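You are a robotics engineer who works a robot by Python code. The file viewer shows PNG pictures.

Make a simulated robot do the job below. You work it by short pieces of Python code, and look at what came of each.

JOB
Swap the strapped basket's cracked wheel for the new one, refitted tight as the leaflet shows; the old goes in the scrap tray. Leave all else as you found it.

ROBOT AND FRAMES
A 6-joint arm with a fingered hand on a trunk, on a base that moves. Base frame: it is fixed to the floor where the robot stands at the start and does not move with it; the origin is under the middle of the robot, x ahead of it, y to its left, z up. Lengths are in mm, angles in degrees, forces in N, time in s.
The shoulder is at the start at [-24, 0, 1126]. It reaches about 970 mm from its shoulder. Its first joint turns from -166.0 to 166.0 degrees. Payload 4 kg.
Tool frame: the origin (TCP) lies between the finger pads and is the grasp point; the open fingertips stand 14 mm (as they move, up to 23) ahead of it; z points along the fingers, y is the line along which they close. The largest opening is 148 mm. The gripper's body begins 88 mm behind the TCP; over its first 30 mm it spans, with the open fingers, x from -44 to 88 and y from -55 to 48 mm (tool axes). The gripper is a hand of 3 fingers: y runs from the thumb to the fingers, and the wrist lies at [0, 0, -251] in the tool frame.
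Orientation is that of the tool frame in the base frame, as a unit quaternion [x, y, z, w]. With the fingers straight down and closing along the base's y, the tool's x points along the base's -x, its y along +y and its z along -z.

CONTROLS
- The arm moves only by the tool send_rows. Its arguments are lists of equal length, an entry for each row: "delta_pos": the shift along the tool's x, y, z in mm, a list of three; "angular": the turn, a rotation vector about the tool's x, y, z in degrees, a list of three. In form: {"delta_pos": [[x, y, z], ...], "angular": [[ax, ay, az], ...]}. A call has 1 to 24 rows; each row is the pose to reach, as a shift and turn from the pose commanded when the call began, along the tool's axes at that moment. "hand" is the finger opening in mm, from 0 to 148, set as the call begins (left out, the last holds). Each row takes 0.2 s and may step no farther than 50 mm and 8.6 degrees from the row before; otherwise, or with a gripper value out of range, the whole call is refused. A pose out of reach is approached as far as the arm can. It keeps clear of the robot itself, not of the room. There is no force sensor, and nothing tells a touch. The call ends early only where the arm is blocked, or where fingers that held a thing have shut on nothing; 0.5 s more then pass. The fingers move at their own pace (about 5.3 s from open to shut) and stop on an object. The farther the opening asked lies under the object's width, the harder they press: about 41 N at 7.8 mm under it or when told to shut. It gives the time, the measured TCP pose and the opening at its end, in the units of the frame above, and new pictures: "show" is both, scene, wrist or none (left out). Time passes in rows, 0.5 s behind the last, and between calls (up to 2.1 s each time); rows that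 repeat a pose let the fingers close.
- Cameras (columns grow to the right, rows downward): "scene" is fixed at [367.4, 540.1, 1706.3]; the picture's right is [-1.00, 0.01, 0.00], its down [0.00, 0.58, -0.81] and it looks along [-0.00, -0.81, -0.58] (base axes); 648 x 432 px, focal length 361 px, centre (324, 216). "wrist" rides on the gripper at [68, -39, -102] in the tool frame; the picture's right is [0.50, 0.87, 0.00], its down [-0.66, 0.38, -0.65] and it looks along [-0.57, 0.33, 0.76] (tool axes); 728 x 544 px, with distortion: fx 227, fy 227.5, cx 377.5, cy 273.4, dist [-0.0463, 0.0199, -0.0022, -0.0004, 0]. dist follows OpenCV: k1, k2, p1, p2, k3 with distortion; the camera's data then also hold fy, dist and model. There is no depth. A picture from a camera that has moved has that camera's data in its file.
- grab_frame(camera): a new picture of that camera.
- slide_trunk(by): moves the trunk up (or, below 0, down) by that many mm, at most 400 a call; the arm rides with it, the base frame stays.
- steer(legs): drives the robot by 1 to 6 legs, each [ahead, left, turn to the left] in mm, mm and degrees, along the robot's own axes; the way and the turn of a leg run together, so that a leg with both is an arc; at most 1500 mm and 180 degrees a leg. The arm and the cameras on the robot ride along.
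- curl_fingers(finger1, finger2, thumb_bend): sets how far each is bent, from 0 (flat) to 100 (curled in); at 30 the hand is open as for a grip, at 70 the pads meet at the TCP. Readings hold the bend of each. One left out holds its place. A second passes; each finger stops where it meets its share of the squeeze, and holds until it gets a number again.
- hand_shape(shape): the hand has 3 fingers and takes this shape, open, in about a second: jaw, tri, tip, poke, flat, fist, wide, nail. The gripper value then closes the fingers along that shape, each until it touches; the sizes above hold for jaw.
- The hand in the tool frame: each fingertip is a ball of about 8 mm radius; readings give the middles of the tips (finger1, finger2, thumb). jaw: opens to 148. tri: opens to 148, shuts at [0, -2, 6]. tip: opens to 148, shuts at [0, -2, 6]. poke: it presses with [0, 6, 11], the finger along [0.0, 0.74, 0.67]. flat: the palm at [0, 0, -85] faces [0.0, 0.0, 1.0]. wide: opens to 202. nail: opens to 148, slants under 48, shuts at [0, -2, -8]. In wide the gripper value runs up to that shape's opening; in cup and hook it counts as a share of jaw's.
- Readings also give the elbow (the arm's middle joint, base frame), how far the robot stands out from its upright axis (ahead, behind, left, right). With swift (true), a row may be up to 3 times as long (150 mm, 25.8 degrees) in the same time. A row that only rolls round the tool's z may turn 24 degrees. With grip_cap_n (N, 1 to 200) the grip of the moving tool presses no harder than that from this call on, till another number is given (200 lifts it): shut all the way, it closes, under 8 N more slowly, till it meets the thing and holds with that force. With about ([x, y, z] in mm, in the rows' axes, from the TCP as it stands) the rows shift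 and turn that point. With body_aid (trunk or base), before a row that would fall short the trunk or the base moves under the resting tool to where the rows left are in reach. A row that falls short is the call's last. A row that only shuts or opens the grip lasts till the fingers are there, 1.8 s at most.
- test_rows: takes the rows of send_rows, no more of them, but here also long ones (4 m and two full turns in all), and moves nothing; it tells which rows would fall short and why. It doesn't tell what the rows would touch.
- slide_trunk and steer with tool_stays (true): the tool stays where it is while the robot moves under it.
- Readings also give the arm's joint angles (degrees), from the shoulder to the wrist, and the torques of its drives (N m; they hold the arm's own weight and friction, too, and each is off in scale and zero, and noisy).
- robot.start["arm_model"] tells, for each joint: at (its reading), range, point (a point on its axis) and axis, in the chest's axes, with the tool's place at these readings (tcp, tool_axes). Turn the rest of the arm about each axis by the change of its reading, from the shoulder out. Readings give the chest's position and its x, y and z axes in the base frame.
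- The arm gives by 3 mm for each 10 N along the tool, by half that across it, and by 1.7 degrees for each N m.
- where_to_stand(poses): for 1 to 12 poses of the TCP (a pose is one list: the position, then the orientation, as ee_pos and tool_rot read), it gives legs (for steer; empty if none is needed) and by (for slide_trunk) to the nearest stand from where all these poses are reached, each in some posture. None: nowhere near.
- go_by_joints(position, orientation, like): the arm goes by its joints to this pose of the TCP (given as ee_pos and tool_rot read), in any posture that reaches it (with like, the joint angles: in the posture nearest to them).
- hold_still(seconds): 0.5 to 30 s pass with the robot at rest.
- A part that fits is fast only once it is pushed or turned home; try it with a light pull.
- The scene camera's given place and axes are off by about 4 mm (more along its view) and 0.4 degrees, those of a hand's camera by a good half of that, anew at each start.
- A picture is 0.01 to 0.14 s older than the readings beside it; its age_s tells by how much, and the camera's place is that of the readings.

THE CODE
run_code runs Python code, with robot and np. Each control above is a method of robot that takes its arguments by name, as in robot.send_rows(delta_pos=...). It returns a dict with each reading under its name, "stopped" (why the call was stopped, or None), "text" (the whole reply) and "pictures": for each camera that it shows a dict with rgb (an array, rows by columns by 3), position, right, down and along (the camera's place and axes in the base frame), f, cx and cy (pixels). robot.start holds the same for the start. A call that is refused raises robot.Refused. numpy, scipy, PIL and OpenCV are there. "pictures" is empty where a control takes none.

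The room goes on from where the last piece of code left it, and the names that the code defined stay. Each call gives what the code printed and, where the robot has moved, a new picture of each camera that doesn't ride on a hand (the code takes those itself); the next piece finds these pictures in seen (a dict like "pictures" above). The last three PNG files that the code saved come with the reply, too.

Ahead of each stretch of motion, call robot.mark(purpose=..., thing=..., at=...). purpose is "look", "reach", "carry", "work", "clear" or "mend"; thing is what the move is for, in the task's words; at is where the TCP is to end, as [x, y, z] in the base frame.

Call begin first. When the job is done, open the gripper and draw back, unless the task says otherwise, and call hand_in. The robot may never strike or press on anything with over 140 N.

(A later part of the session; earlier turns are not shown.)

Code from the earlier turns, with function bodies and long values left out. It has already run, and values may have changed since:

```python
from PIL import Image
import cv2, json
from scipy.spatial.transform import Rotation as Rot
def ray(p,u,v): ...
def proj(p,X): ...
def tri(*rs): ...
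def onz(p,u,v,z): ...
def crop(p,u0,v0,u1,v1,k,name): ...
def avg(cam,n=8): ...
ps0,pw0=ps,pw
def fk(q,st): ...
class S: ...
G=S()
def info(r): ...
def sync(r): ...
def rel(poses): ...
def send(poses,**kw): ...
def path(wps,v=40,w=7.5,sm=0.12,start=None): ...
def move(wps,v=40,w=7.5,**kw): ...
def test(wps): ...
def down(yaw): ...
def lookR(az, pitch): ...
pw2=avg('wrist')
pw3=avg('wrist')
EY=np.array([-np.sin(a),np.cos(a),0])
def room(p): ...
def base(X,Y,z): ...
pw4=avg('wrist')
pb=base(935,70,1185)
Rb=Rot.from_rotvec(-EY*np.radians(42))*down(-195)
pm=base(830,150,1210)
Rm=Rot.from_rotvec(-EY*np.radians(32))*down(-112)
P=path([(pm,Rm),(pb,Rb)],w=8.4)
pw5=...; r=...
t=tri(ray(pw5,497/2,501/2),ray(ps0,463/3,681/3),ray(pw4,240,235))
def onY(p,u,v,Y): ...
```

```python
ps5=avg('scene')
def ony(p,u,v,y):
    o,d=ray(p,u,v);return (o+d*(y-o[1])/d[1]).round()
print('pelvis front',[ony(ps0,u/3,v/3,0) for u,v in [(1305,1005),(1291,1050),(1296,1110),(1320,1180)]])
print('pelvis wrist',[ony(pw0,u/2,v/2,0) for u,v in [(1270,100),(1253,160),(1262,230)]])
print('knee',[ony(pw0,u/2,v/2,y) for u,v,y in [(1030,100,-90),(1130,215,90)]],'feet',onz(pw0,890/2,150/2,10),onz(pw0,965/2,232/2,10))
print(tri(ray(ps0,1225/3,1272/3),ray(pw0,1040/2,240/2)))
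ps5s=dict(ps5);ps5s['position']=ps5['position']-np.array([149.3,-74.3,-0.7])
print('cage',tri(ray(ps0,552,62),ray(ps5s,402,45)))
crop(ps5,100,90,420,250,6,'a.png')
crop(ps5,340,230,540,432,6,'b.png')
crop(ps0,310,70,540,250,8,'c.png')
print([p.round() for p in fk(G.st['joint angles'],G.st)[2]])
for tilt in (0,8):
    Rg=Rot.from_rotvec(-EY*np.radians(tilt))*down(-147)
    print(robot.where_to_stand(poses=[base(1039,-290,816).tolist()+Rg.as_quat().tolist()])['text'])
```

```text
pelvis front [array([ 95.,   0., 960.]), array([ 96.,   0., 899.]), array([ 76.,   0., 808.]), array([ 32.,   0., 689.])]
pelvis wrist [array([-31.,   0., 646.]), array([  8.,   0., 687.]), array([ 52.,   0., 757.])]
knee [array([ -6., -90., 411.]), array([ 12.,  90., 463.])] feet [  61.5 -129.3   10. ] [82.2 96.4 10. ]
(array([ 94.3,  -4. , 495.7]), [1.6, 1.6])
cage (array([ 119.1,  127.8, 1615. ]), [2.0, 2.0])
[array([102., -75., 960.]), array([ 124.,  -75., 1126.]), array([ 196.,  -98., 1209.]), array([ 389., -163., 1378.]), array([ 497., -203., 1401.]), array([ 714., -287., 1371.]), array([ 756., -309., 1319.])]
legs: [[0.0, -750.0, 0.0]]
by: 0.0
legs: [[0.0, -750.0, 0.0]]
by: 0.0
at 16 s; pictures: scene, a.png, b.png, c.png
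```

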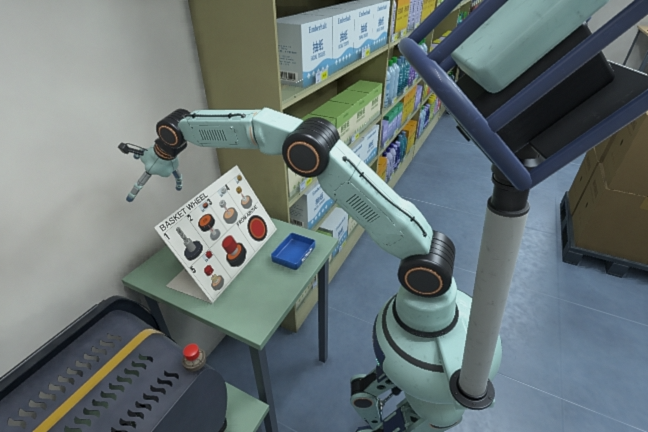

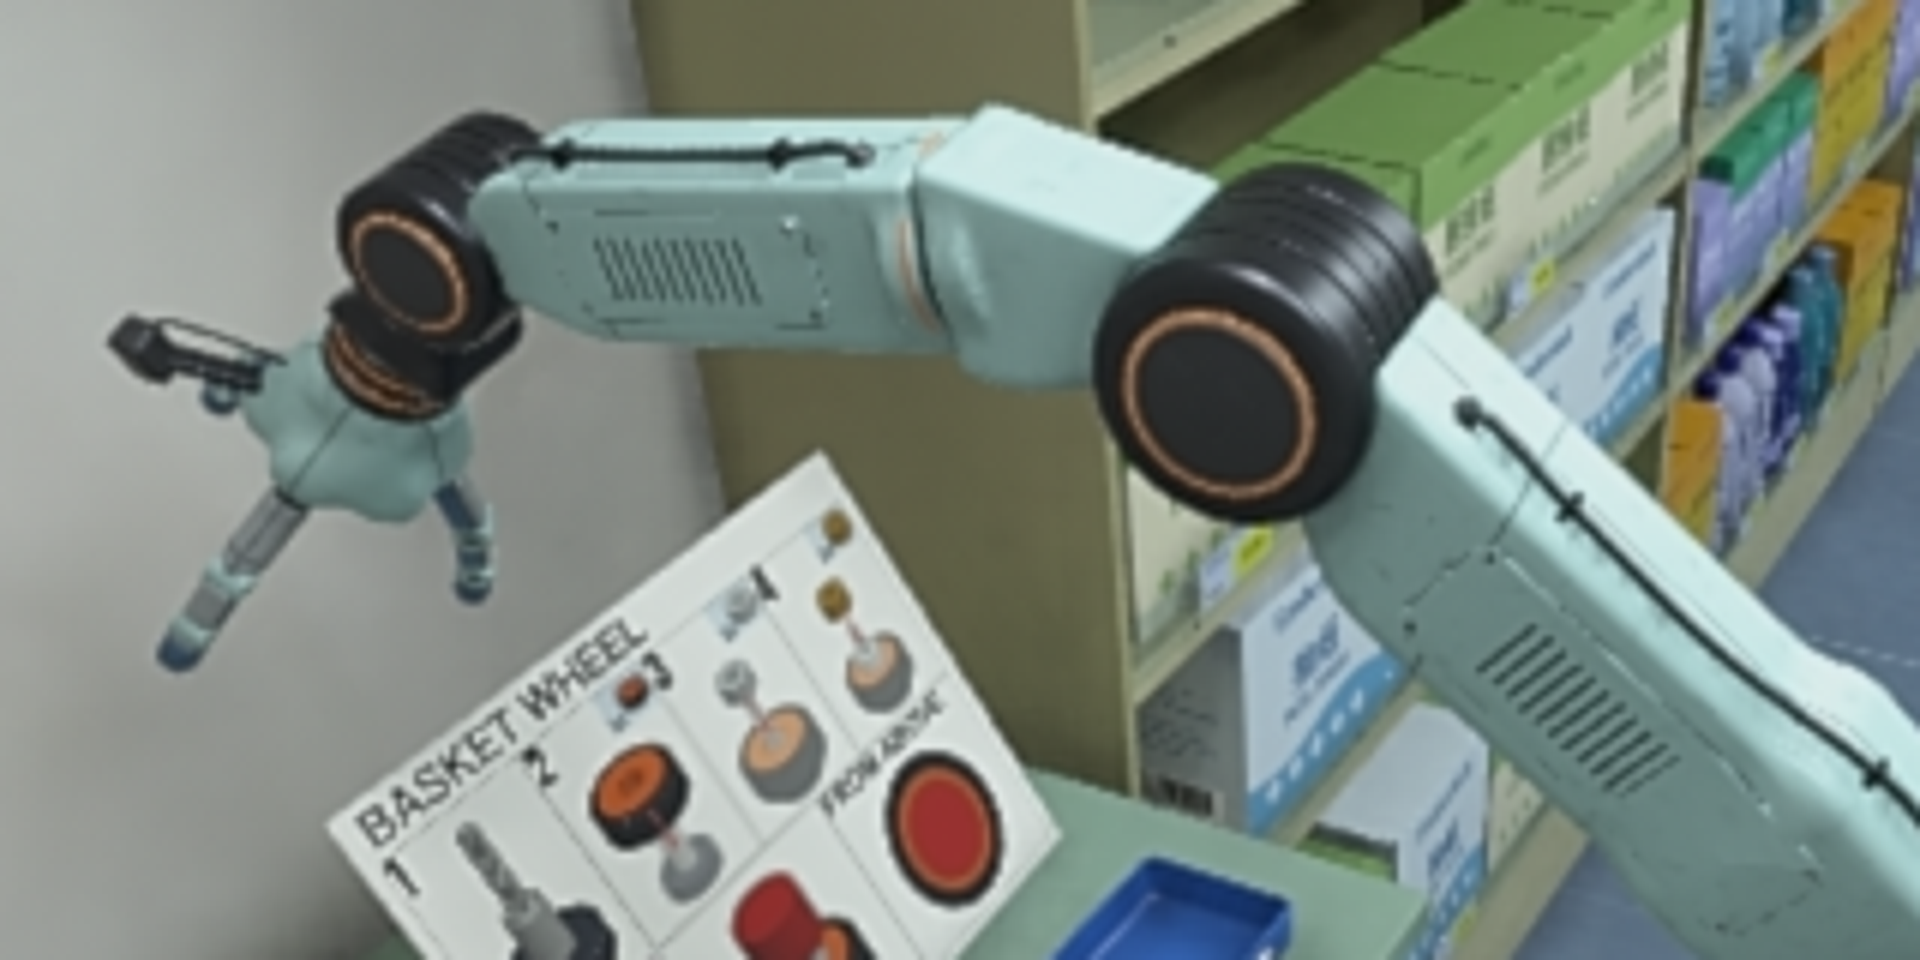

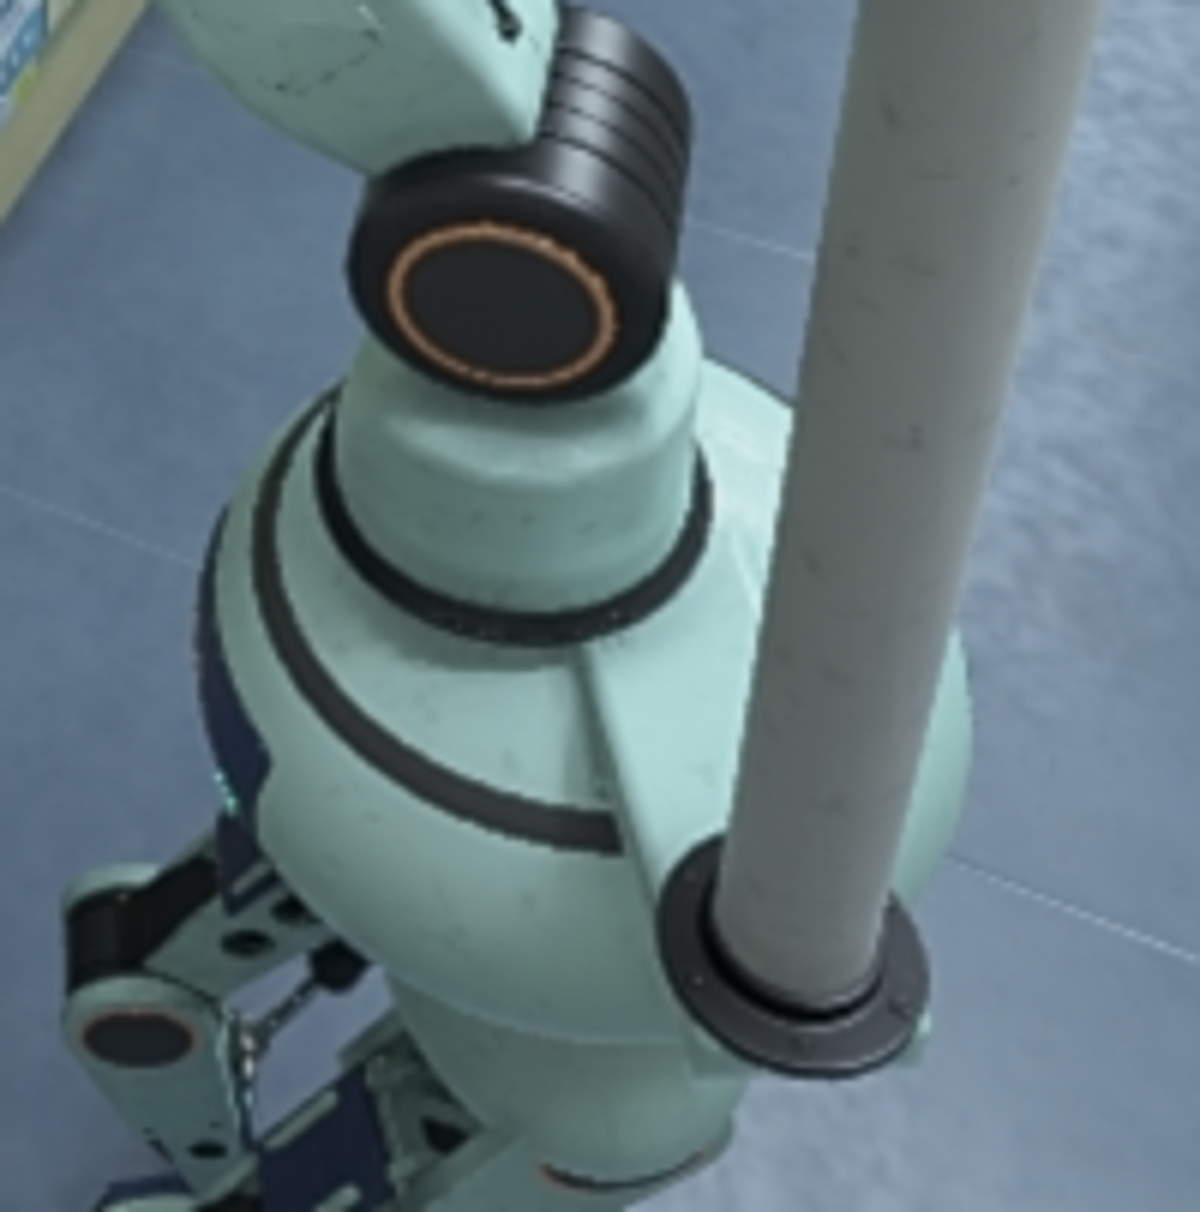

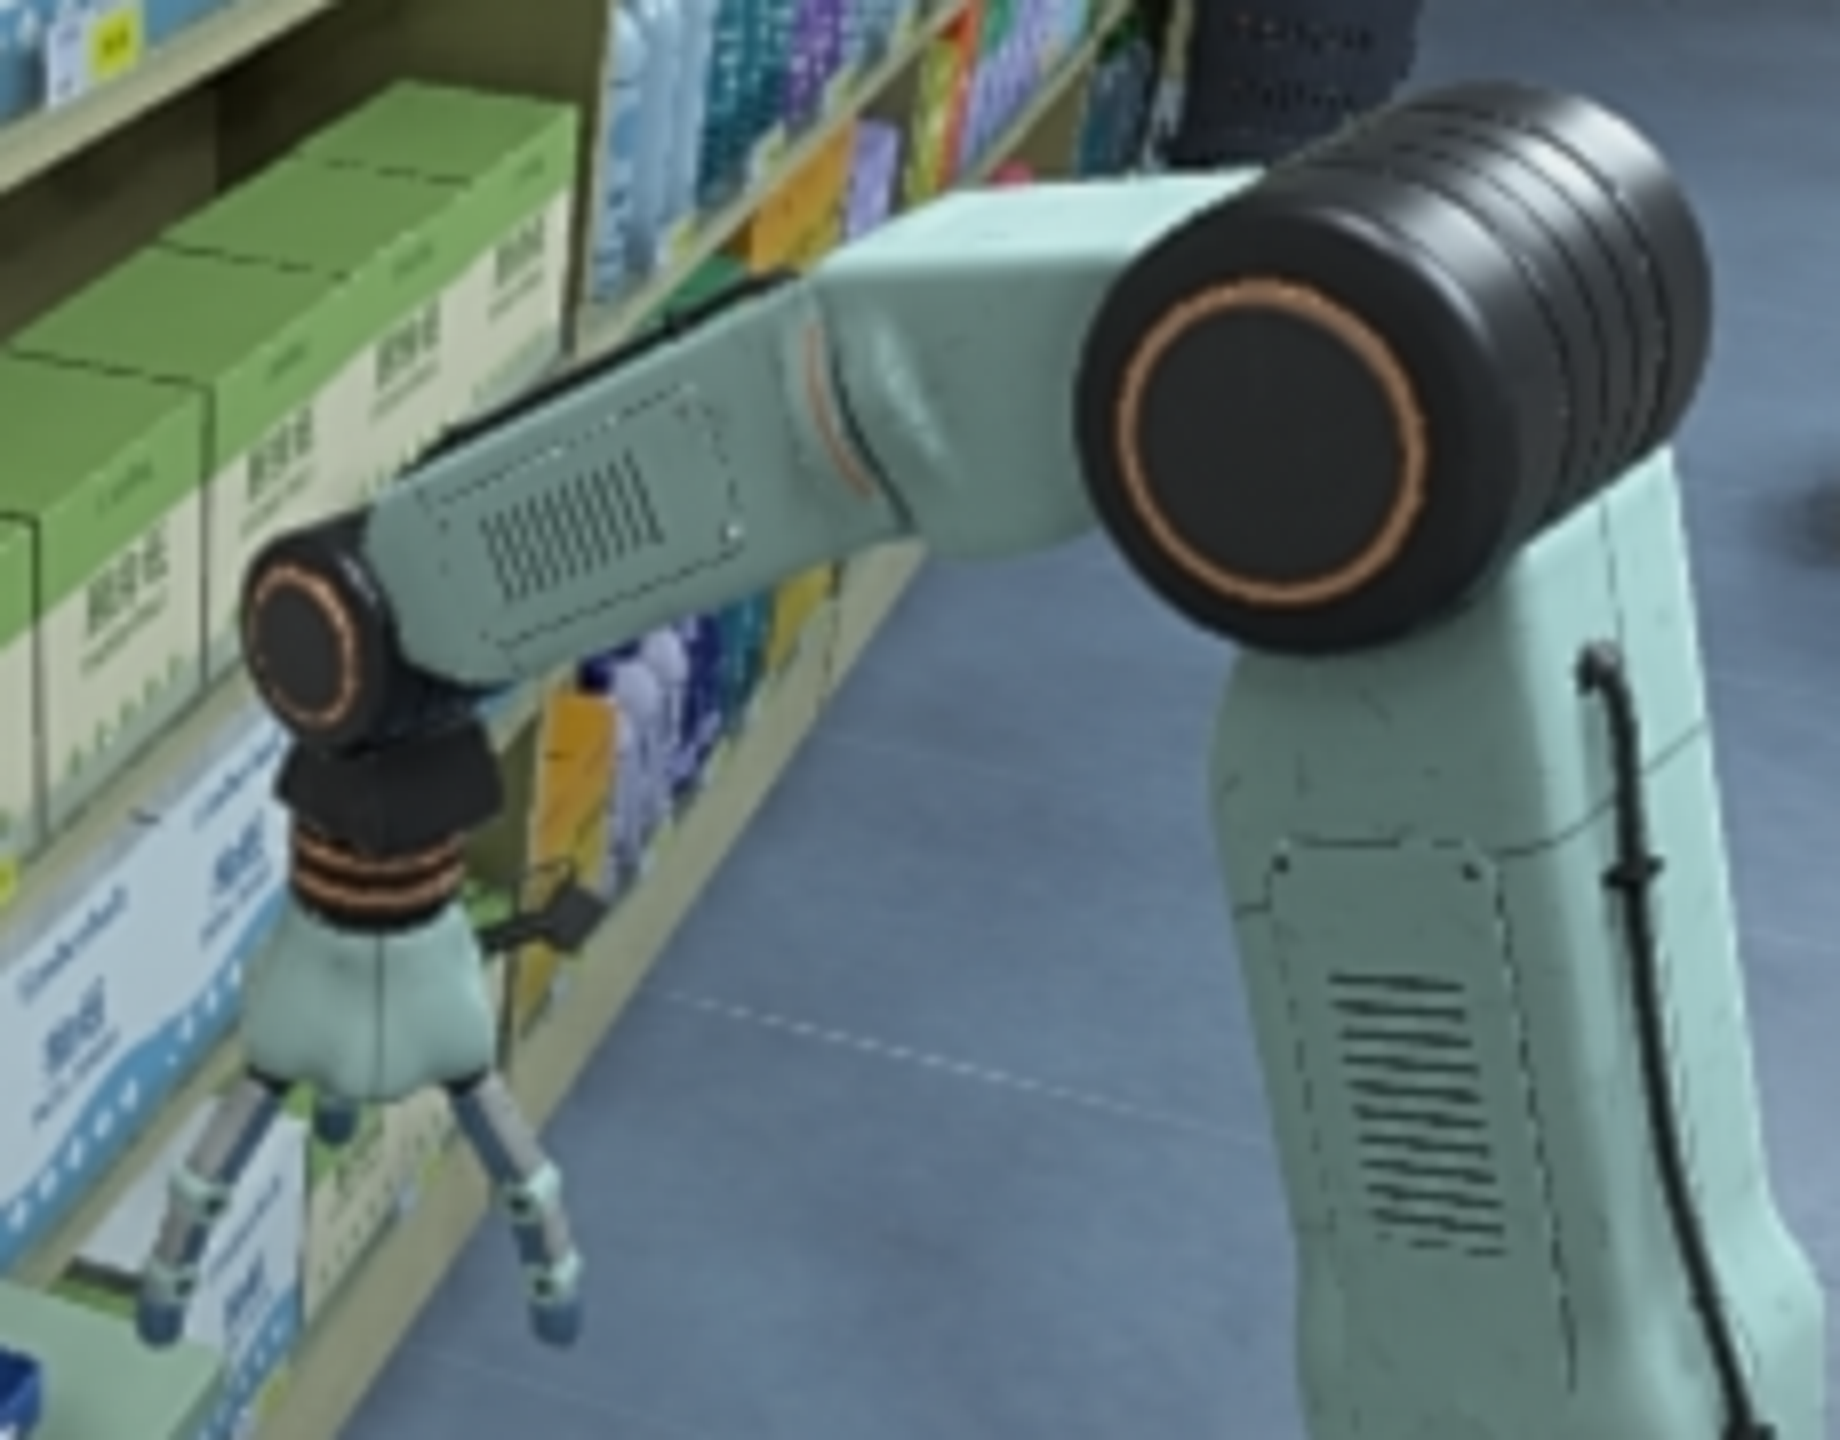

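```python
from scipy.optimize import least_squares
print('lower wheel',tri(ray(pw0,391.5,278.5),ray(pw3,385,59.7)))
print('cap',tri(ray(ps0,190.6,349.7),ray(pw0,398.2,380.3),ray(pw3,387.9,156.6),ray(pw4,456.7,38.5)))
t=tri(ray(pw0,636/2,183/2),ray(pw2,622/2,72/2));print('leg R',room(t[0]),t, room(onz(ps0,970/3,1085/3,0)))
print('leg L',room(onz(pw0,753/2,367/2,0)),room(onz(pw2,832/2,158/2,0)))
def stand(X,Y,h,up=0):
    Rh=Rot.from_euler('z',h,degrees=True)
    return {'chest axes':Rh.apply(np.array(robot.start['chest axes'])),'chest position':base(X,Y,0)+Rh.apply([-55,0,1130+up])}
def ik(p,R,st,q0):
    def f(x):
        q=[x[0],x[1],0,*x[2:]];a,b,_=fk(q,st)
        return np.r_[a-p,200*(Rot.from_matrix(b)*R.inv()).as_rotvec()]
    s=least_squares(f,np.delete(q0,2));return np.insert(s.x,2,0),np.linalg.norm(s.fun)
TL=base(898,127,1066);TR=base(927,-293,1066)
def fclear(q,st):
    pts=fk(q,st)[2];A=np.linspace(pts[4],pts[5],60);B=np.linspace(TL,TR,100)
    return np.linalg.norm(A[:,None]-B[None],axis=2).min()
for X,Y,h,up in [(395,-150,-17,0),(395,-150,-17,41),(410,-150,-22,0),(410,-150,-22,41),(400,-190,-17,41)]:
    st=stand(X,Y,h,up);print(X,Y,h,up)
    for n,p,q1 in [('new',base(1039,-290,825),20),('newup',base(1010,-280,1000),20),('newtop',base(990,-260,1110),20),('axle',base(623,316,880),-50),('tray',base(660,-240,900),20),('nut',base(600,110,900),-40)]:
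        q,e=ik(p,down(-147),st,[q1,40,0,80,0,50,50]);print('  ',n,q.round(),round(e,1),round(fclear(q,st)))
```

```text
lower wheel (array([690.2,  -1.9, 505.9]), [3.8, 3.8])
cap (array([697.9,  -1.3, 900.4]), [2.9, 0.6, 0.9, 1.7])
leg R [ 555. -315.   45.] (array([ 351.3, -532.9,   45.3]), [0.8, 0.8]) [ 569. -311.    0.]
leg L [567. 120.   0.] [561. 125.   0.]
395 -150 -17 0
   new [21. 63.  0. 50.  3. 60. 17.] 0.0 67
   newup [22. 44.  0. 59.  3. 70. 17.] 0.0 202
   newtop [21. 36.  0. 56.  3. 81. 19.] 0.0 301
   axle [-52.  39.   0.  97.  -9.  40.  99.] 0.0 340
   tray [ 27.  12.   0. 143.  11.  18.   3.] 0.0 276
   nut [-40.  17.   0. 134. -12.  23.  91.] 0.0 310
395 -150 -17 41
   new [21. 68.  0. 48.  3. 57. 17.] 0.0 70
   newup [22. 46.  0. 62.  3. 65. 17.] 0.0 203
   newtop [21. 36.  0. 61.  3. 75. 19.] 0.0 302
   axle [-52.  43.   0.  97. -10.  36. 100.] 0.0 340
   tray [ 26.  20.   0. 143.  18.  11.  -4.] 0.0 276
   nut [-39.  24.   0. 134. -17.  16.  95.] 0.0 310
410 -150 -22 0
   new [17. 60.  0. 57.  3. 56. 17.] 0.0 72
   newup [17. 41.  0. 64.  2. 68. 17.] 0.0 203
   newtop [16. 32.  0. 61.  2. 79. 19.] 0.0 302
   axle [-58.  38.   0.  99. -10.  39. 101.] 0.0 340
   tray [ 23.  11.   0. 145.  10.  17.   2.] 0.0 276
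   nut [-46.  17.   0. 136. -15.  22.  95.] 0.0 310
410 -150 -22 41
   new [17. 64.  0. 55.  3. 54. 17.] 0.0 76
   newup [17. 43.  0. 67.  2. 63. 17.] 0.0 203
   newtop [16. 33.  0. 66.  2. 73. 19.] 0.0 302
   axle [-58.  43.   0.  99. -11.  35. 102.] 0.0 340
   tray [ 23.  19.   0. 145.  19.   9.  -6.] 0.0 276
   nut [-46.  24.   0. 136. -21.  15. 100.] 0.0 310
400 -190 -17 41
   new [18. 65.  0. 54.  3. 54. 20.] 0.0 74
   newup [18. 44.  0. 66.  3. 63. 21.] 0.0 203
   newtop [17. 34.  0. 65.  2. 73. 23.] 0.0 302
   axle [-54.  47.   0.  89.  -9.  40. 101.] 0.0 340
   tray [  19.   19.    0.  145.  196.   -9. -175.] 0.0 276
   nut [-44.  26.   0. 129. -16.  20.  98.] 0.0 310
at 16 s; pictures: none, as the robot has not moved
```

```python
YAW=-147
pc=np.array([698,-1.5,1010.])
P=path([(base(790,190,1175),Rot.from_rotvec(-EY*np.radians(22))*down(-172)),(pc,down(YAW))],v=45)
t=robot.test_rows(**rel(P))['text'];print(t)
robot.mark(purpose='reach',thing='red cap',at=pc.tolist())
r=send(P,hand=75);info(r);print(r['stands out'])
pw6=avg('wrist');crop(pw6,0,0,728,544,2,'a.png')
```

```text
every row is in reach
fingertips at the last pose, as now bent (base frame): [[780.0, 2.0, 1004.0], [661.0, -75.0, 1004.0], [653.0, 67.0, 1003.0]]
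{'stopped': None, 'time_s': 18.9, 'ee_pos': [698.5, -0.7, 1009.4], 'tool_rot': [0.959, 0.283, 0.002, 0.001], 'grip_width': 75.1, 'fingertips': [[39.7, 23.3, 4.5], [-39.6, 22.7, 4.5], [0.5, -45.8, 6.0]], 'joint angles': [-7.7, 30.1, 0.0, 82.4, -1.2, 59.7, 65.3], 'joint torques': [-0.32, -20.97, -0.06, -6.83, 0.14, -0.07, 0.0], 'robot x, y, heading': [148.0, -77.8, 0.0]}
[627.0, 277.0, 335.0, 260.0]
at 19 s; pictures: scene, a.png
```

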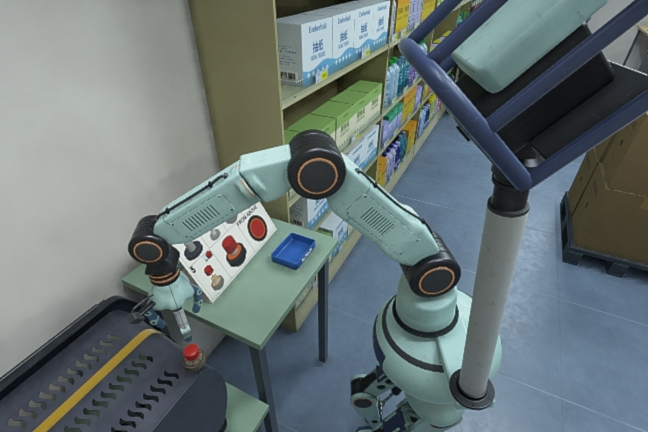

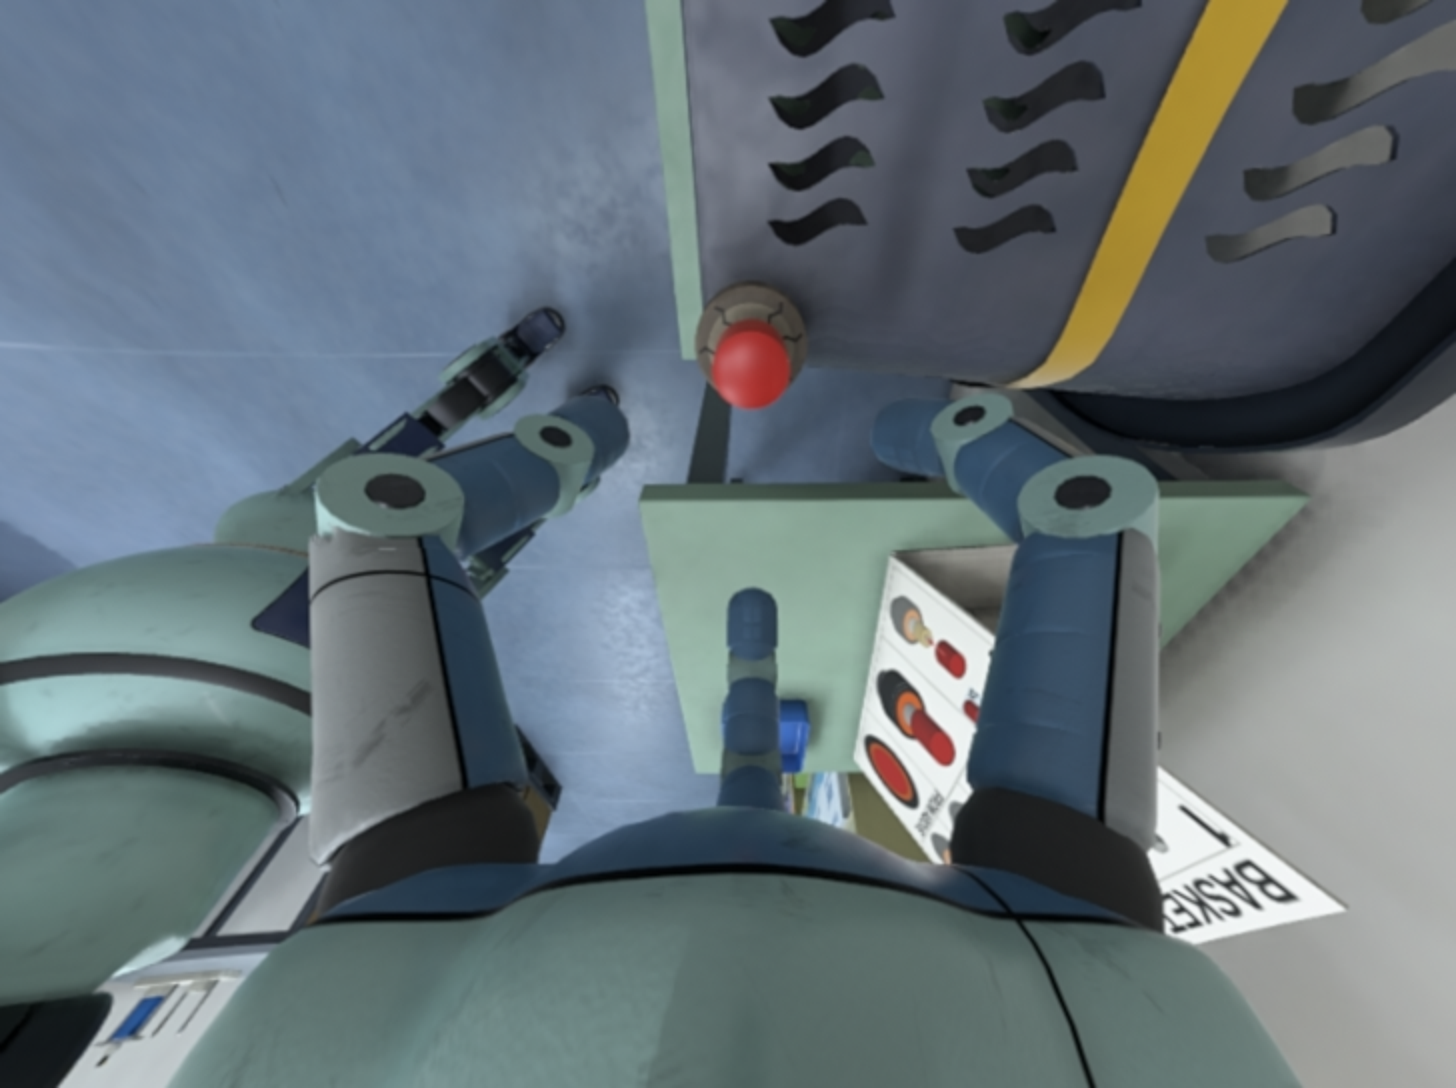

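```python
from scipy.ndimage import map_coordinates
from scipy.spatial import ConvexHull
def circ(c,r,n=120):
    t=np.linspace(0,2*np.pi,n,endpoint=False);return np.array(c,float)+np.stack([r*np.cos(t),r*np.sin(t),0*t],1)
def over(p,box,k,name,circles=(),pts=(),gamma=1):
    u0,v0,u1,v1=box
    im=np.array(Image.fromarray(p['rgb'][v0:v1,u0:u1]).resize(((u1-u0)*k,(v1-v0)*k),Image.BICUBIC))
    if gamma!=1: im=(255*(im/255.)**gamma).astype(np.uint8)
    for c,r in circles:
        for q in ((proj(p,circ(c,r,72))-[u0,v0]+.5)*k): cv2.circle(im,(int(q[0]),int(q[1])),1,(0,255,255),-1)
    for X in pts:
        q=(proj(p,X)[0]-[u0,v0]+.5)*k;cv2.drawMarker(im,(int(q[0]),int(q[1])),(255,255,0),0,14,1)
    Image.fromarray(im).save(name)
def outline(f,c,rmax,n=72,frac=.5):
    # first fall of the feature image f along rays from c, subpixel
    out=[];rr=np.arange(0,rmax,.1)
    for t in np.linspace(0,2*np.pi,n,endpoint=False):
        v=map_coordinates(f,[c[1]+rr*np.sin(t),c[0]+rr*np.cos(t)],order=1)
        k=np.where(v<0.25*v[0])[0]
        if not len(k): continue
        k=k[0];hi=v[max(k-25,0)];lo=v[min(k+20,len(v)-1)]
        j=max(k-25,0)+np.argmax(v[max(k-25,0):]<lo+(hi-lo)*frac)
        out.append([c[0]+rr[j]*np.cos(t),c[1]+rr[j]*np.sin(t)])
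    return np.array(out)
def hulld(p,X,E):
    h=ConvexHull(proj(p,X));return (E@h.equations[:,:2].T+h.equations[:,2]).max(1)
def red(p):
    a=p['rgb'].astype(float);return a[...,0]-a[...,1]
views=[ps0,pw0,pw3,pw4,pw6]
Es=[outline(red(p),proj(p,[698,-1.5,893])[0],35) for p in views]
def res(x): return np.concatenate([hulld(p,np.r_[circ(x[:3],x[3]),circ([x[0],x[1],x[2]-x[4]],x[3])],E) for p,E in zip(views,Es)])
s=least_squares(res,[698,-1.5,900,17,22],loss='soft_l1',f_scale=.5,diff_step=None);print(s.x.round(2),np.std(s.fun))
x=s.x
over(pw6,(330,125,425,220),12,'a.png',[(x[:3],x[3]),([x[0],x[1],x[2]-x[4]],x[3]),([x[0],x[1],868],30),([x[0],x[1],850],30)])
crop(pw6,330,125,425,220,12,'b.png')
```

```text
[ 6.9836e+02 -4.9000e-01  9.0037e+02  1.8030e+01  1.9700e+01] 1.1284423715736989
at 19 s; pictures: a.png, b.png
```

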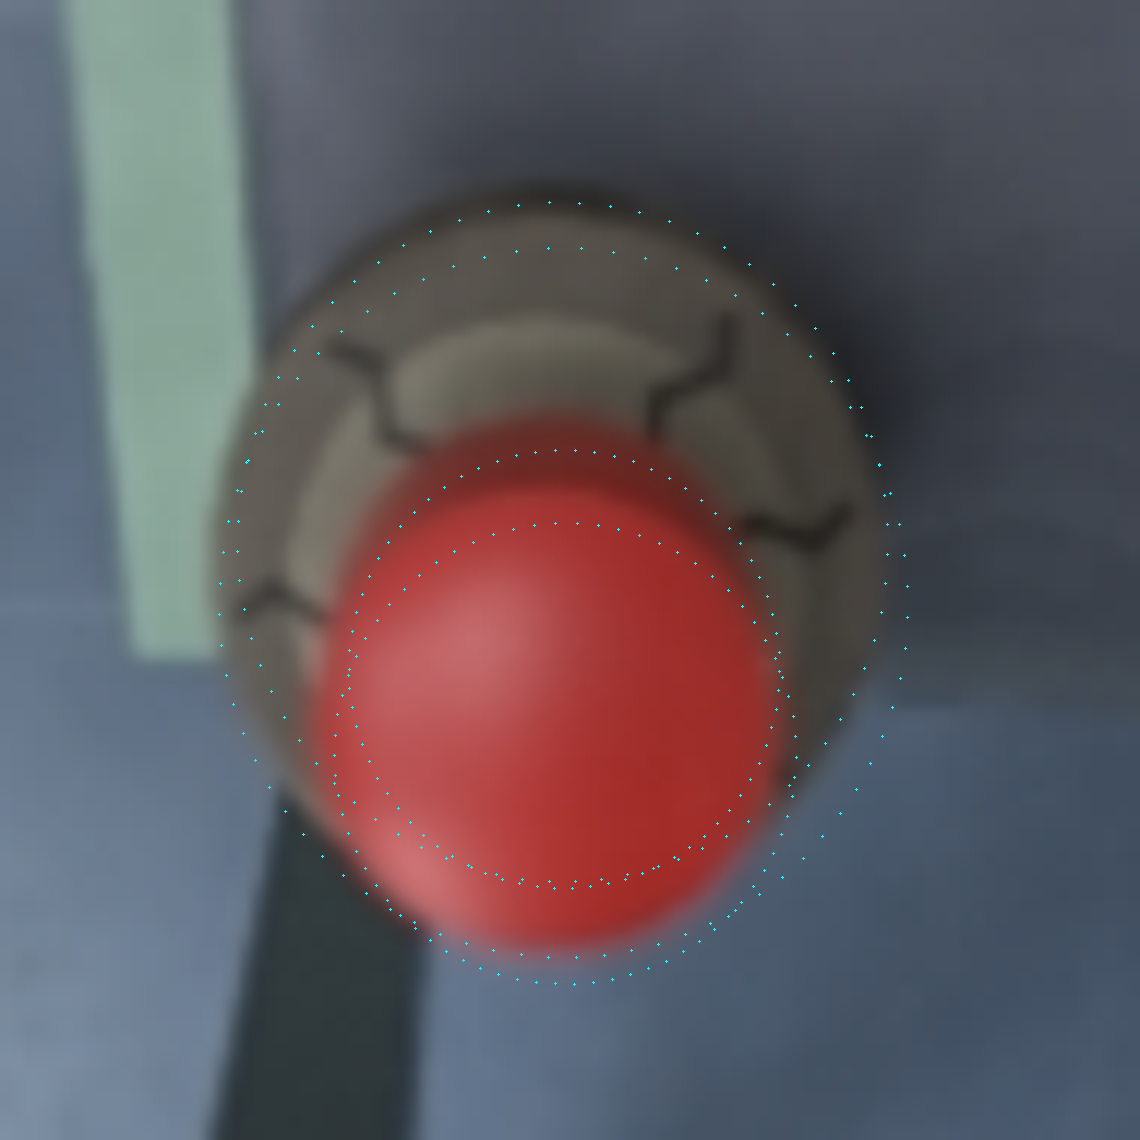

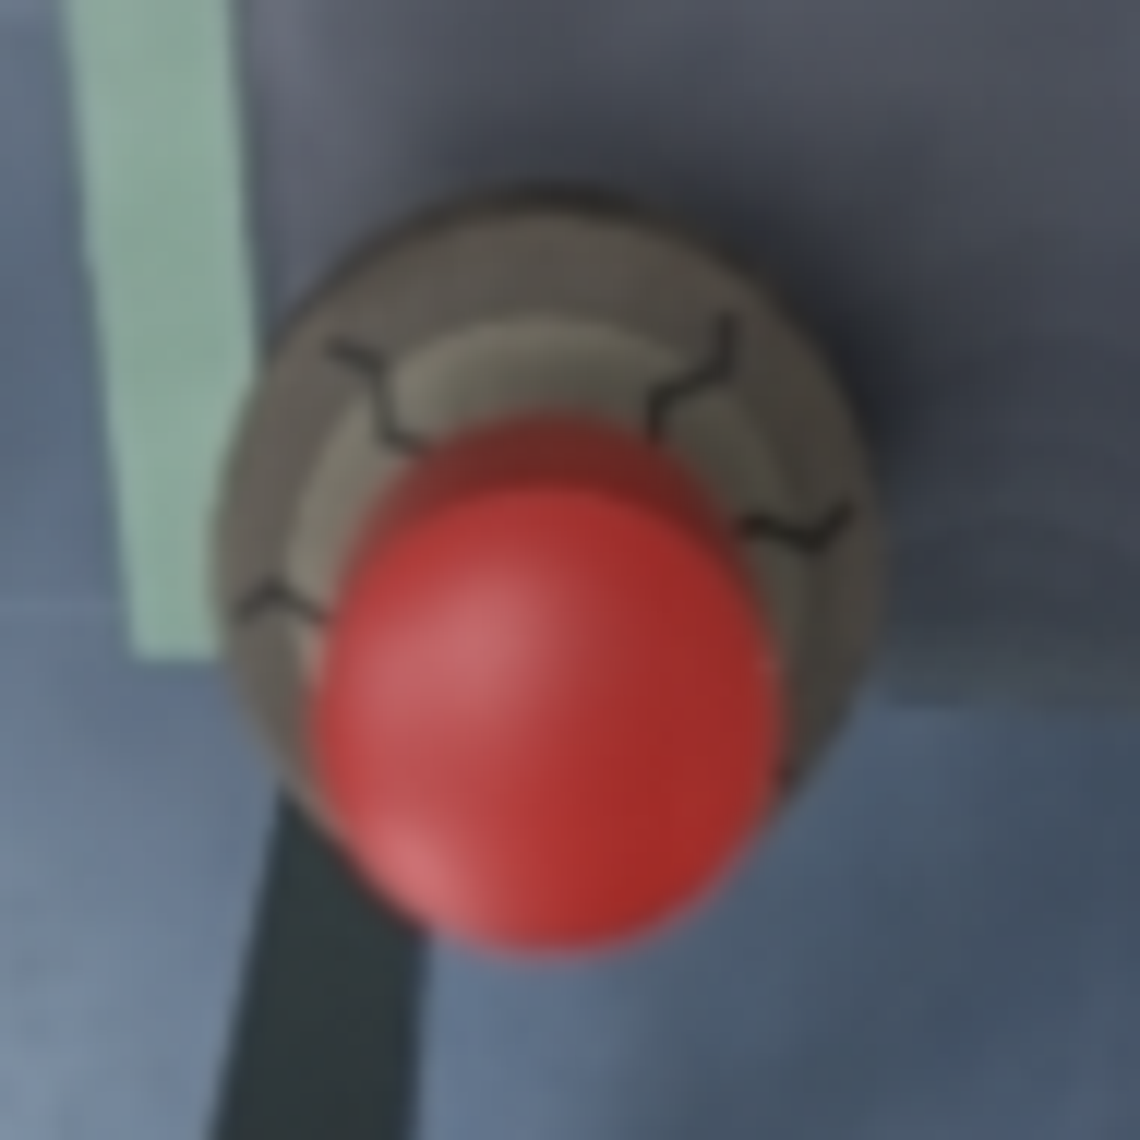

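```python
np.set_printoptions(suppress=True,linewidth=160)
def cor(p,d):
    A=np.stack([p['right'],p['down'],p['along']],1);U,_,V=np.linalg.svd(A);A=U@V
    B=A@Rot.from_rotvec(np.radians(d[3:6])).as_matrix();q=dict(p)
    q['position']=p['position']+A@d[:3];q['right'],q['down'],q['along']=B.T;return q
def sub(p,u,v):
    g=p['rgb'].astype(np.float32)[...,1]
    return cv2.cornerSubPix(g,np.array([[[u,v]]],np.float32),(4,4),(-1,-1),(3,50,1e-3))[0,0].astype(float)
V=dict(s=ps0,w0=pw0,w2=pw2,w3=pw3,w4=pw4,w5=pw5,w6=pw6)
raw={'TL':dict(s=(463,681),w2=(845,696),w3=(485,564),w4=(480,470),w5=(497,501),w6=(1347,910)),
'BL':dict(s=(637,908),w0=(633,655),w2=(856,461),w3=(545,278),w4=(563,73)),
'BR':dict(s=(831,688),w0=(274,417),w2=(517,406)),
'tFL':dict(s=(783,1035),w0=(800,613),w2=(998,313),w3=(661,24),w5=(199,848),w6=(641,499)),
'tBL':dict(s=(367,843),w3=(566,477),w4=(577,409),w5=(588,297),w6=(1310,496)),
'low2':dict(w0=(919,662),w2=(1233,340),w3=(1084,246),w4=(1211,125))}
obs=[]
for n,d in raw.items():
    for v,(a_,b_) in d.items():
        k=3 if v=='s' else 2;u0=np.array([a_/k-.5+.5/k,b_/k-.5+.5/k]);u1=sub(V[v],*u0)
        obs.append((n,v,u1 if np.linalg.norm(u1-u0)<1.5 else u0))
names=list(raw);X0=[tri(*[ray(V[v],*u) for m,v,u in obs if m==n])[0] for n in names]
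wn=[k for k in V if k!='s'];capv=['s','w0','w3','w4','w6']
def unpack(x):
    C={'s':cor(ps0,x[6:12])}
    for i,k in enumerate(wn): C[k]=cor(V[k],x[:6]+x[17+6*i:23+6*i])
    return C,x[12:17],x[17+6*len(wn):].reshape(-1,3)
def resBA(x):
    C,c,X=unpack(x)
    r=[(proj(C[v],X[names.index(n)])[0]-u)/.6 for n,v,u in obs]
    r+=[hulld(C[k],np.r_[circ(c[:3],c[3]),circ([c[0],c[1],c[2]-c[4]],c[3])],E)/1.5 for k,E in zip(capv,Es)]
    r+=[x[:6]/[2,2,3,.25,.25,.25],x[6:12]/[4,4,7,.4,.4,.4],x[17:17+6*len(wn)]/np.tile([.6,.6,.6,.1,.1,.1],len(wn))]
    return np.concatenate(r)
s=least_squares(resBA,np.r_[np.zeros(12),x,np.zeros(6*len(wn)),np.ravel(X0)],loss='soft_l1')
sd=np.sqrt(np.diag(np.linalg.inv(s.jac.T@s.jac)))
print(s.x[:17].round(2),sd[:17].round(2),sep='\n');C,c,X=unpack(s.x)
print({n:(p.round(1),room(p)) for n,p in zip(names,X)});print((s.fun[:2*len(obs)]*.6).round(1))
DW=s.x[:6].copy();DS=s.x[6:12].copy()
print(room(onz(C['w5'],432,289.2,816)),room(tri(ray(C['w5'],983/2,736/2),ray(C['s'],710/3-.33,495/3-.33))[0]))
```

```text
[  1.83   3.18  -0.08  -0.04   0.01  -0.07   2.92   1.82  -2.27   0.14  -0.09   0.07 699.01   0.18 906.1   17.85  20.26]
[0.83 1.85 1.48 0.12 0.11 0.11 3.74 3.76 4.39 0.18 0.19 0.22 0.82 0.71 2.88 0.19 1.02]
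{'TL': (array([ 857.7, -294.1, 1067.9]), array([ 898.,  127., 1068.])), 'BL': (array([ 720.4, -235.4,  807.1]), array([749., 117., 807.])), 'BR': (array([ 553.5, -619.1,  809.3]), array([ 774., -300.,  809.])), 'tFL': (array([548. , -84.7, 801.9]), array([527., 173., 802.])), 'tBL': (array([1062.7, -346.1,  799.3]), array([1104.,  174.,  799.])), 'low2': (array([863.8, 533.7, 471.4]), array([527., 868., 471.]))}
[ 0.   0.1 -0.6  0.4  0.3 -0.5  0.   0.1 -0.   0.1  0.   0.   0.2 -0.2 -0.3 -0.   0.   0.2  0.1 -0.2  0.1 -0.   0.  -0.   0.2  0.  -0.4  0.1 -1.   0.   0.1
 -0.   1.  -2.  -0.2  0.2  0.1 -0.4 -0.3  0.5 -0.5 -0.7 -1.3  0.1 -0.3  1.2 -0.4  0.1 -0.3 -0.7 -0.   0.1  0.2 -0.1 -0.1 -0.2 -0.1  0.1]
[1038. -292.  816.] [ 923. -288. 1066.]
at 19 s; pictures: none, as the robot has not moved
```

```python
LOG={}
def wp(name,n=6):
    ims=[robot.grab_frame(camera='wrist') for _ in range(n)]
    p=dict(ims[-1]['pictures']['wrist']);p['rgb']=np.mean([i['pictures']['wrist']['rgb'].astype(float) for i in ims],0).round().astype(np.uint8)
    LOG[name]=dict(p=p,cmd=(G.p.copy(),G.R),st=G.st,g={k:v for k,v in ims[-1].items() if k!='pictures'});return cor(p,DW)
AX=np.array([699.0,0.2])
def at(z,xy=None): 
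    xy=AX if xy is None else xy;return np.array([xy[0],xy[1],z],float)
robot.mark(purpose='reach',thing='red cap',at=at(899).tolist())
r=move([(at(899),down(YAW))],v=25,hand=52);info(r)
p=wp('cap_open');print(LOG['cap_open']['g'])
over(p,(250,160,500,380),6,'a.png',[(at(905),18),(at(885),18),(at(872),30)])
```

```text
{'stopped': None, 'time_s': 20.5, 'ee_pos': [699.9, -0.4, 899.0], 'tool_rot': [0.959, 0.282, 0.002, 0.0], 'grip_width': 51.3, 'fingertips': [[28.4, 17.3, 6.8], [-28.4, 16.8, 6.1], [1.0, -34.1, 5.8]], 'joint angles': [-7.5, 39.2, 0.0, 86.1, -1.3, 46.9, 65.5], 'joint torques': [-0.77, -22.68, 0.2, -5.71, 0.15, -0.16, -0.02], 'robot x, y, heading': [148.0, -77.7, 0.0]}
{'stopped': None, 'text': 'taken', 'taken': ''}
at 21 s; pictures: scene, a.png
```

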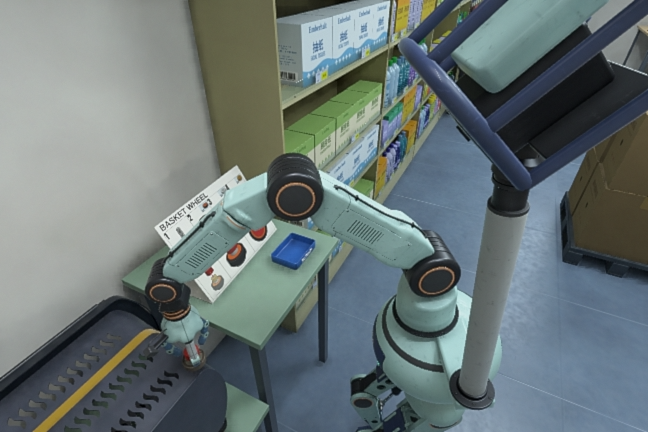

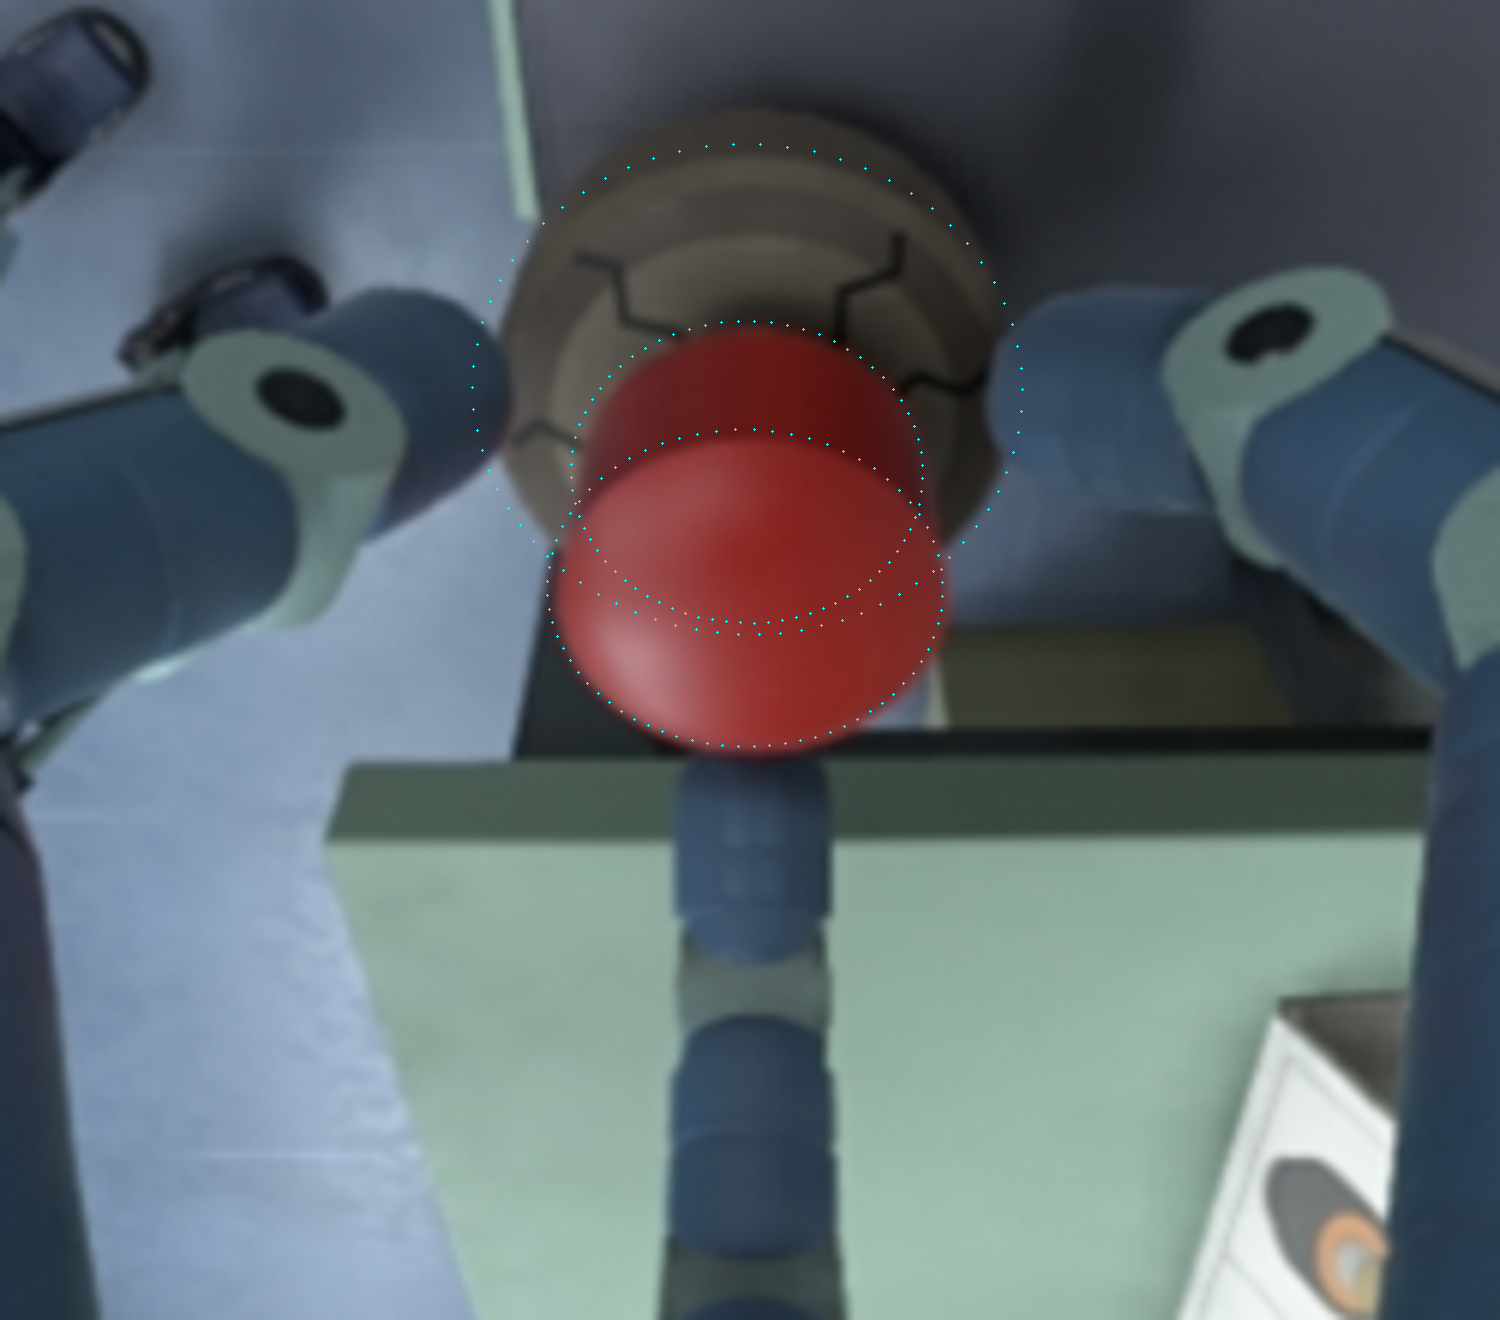

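```python
def grip(h,**kw): return send([(G.p,G.R)],hand=h,**kw)
r=grip(26,grip_cap_n=35);info(r)
p=wp('cap_grip');over(p,(250,160,500,380),5,'a.png',[(at(906),18),(at(886),18)])
robot.mark(purpose='work',thing='red cap',at=at(909).tolist())
r=send([(at(899+d),down(YAW)) for d in (2,4,6,8,10)]);info(r)
p=wp('cap_pull');over(p,(250,160,500,380),5,'b.png',[(at(906),18),(at(886),18)])
```

```text
{'stopped': None, 'time_s': 21.6, 'ee_pos': [699.5, -0.2, 898.2], 'tool_rot': [0.959, 0.283, 0.002, 0.0], 'grip_width': 34.5, 'fingertips': [[19.0, 12.1, 5.7], [-18.7, 9.2, 4.2], [-0.2, -22.0, 4.3]], 'joint angles': [-7.5, 39.2, 0.0, 86.3, -1.3, 46.7, 65.4], 'joint torques': [-0.51, -25.14, 0.25, -8.04, -0.05, -0.7, 0.09], 'robot x, y, heading': [148.0, -77.7, 0.0]}
{'stopped': None, 'time_s': 23.1, 'ee_pos': [699.6, -1.1, 909.5], 'tool_rot': [0.959, 0.282, 0.004, -0.001], 'grip_width': 35.5, 'fingertips': [[21.7, 9.2, 4.8], [-16.3, 12.1, 4.3], [0.7, -23.8, 4.4]], 'joint angles': [-7.5, 38.2, 0.0, 85.9, -1.3, 47.9, 65.4], 'joint torques': [-0.7, -21.68, 0.49, -6.09, 0.11, -0.06, 0.06], 'robot x, y, heading': [148.0, -77.8, 0.0]}
at 23 s; pictures: scene, a.png, b.png
```

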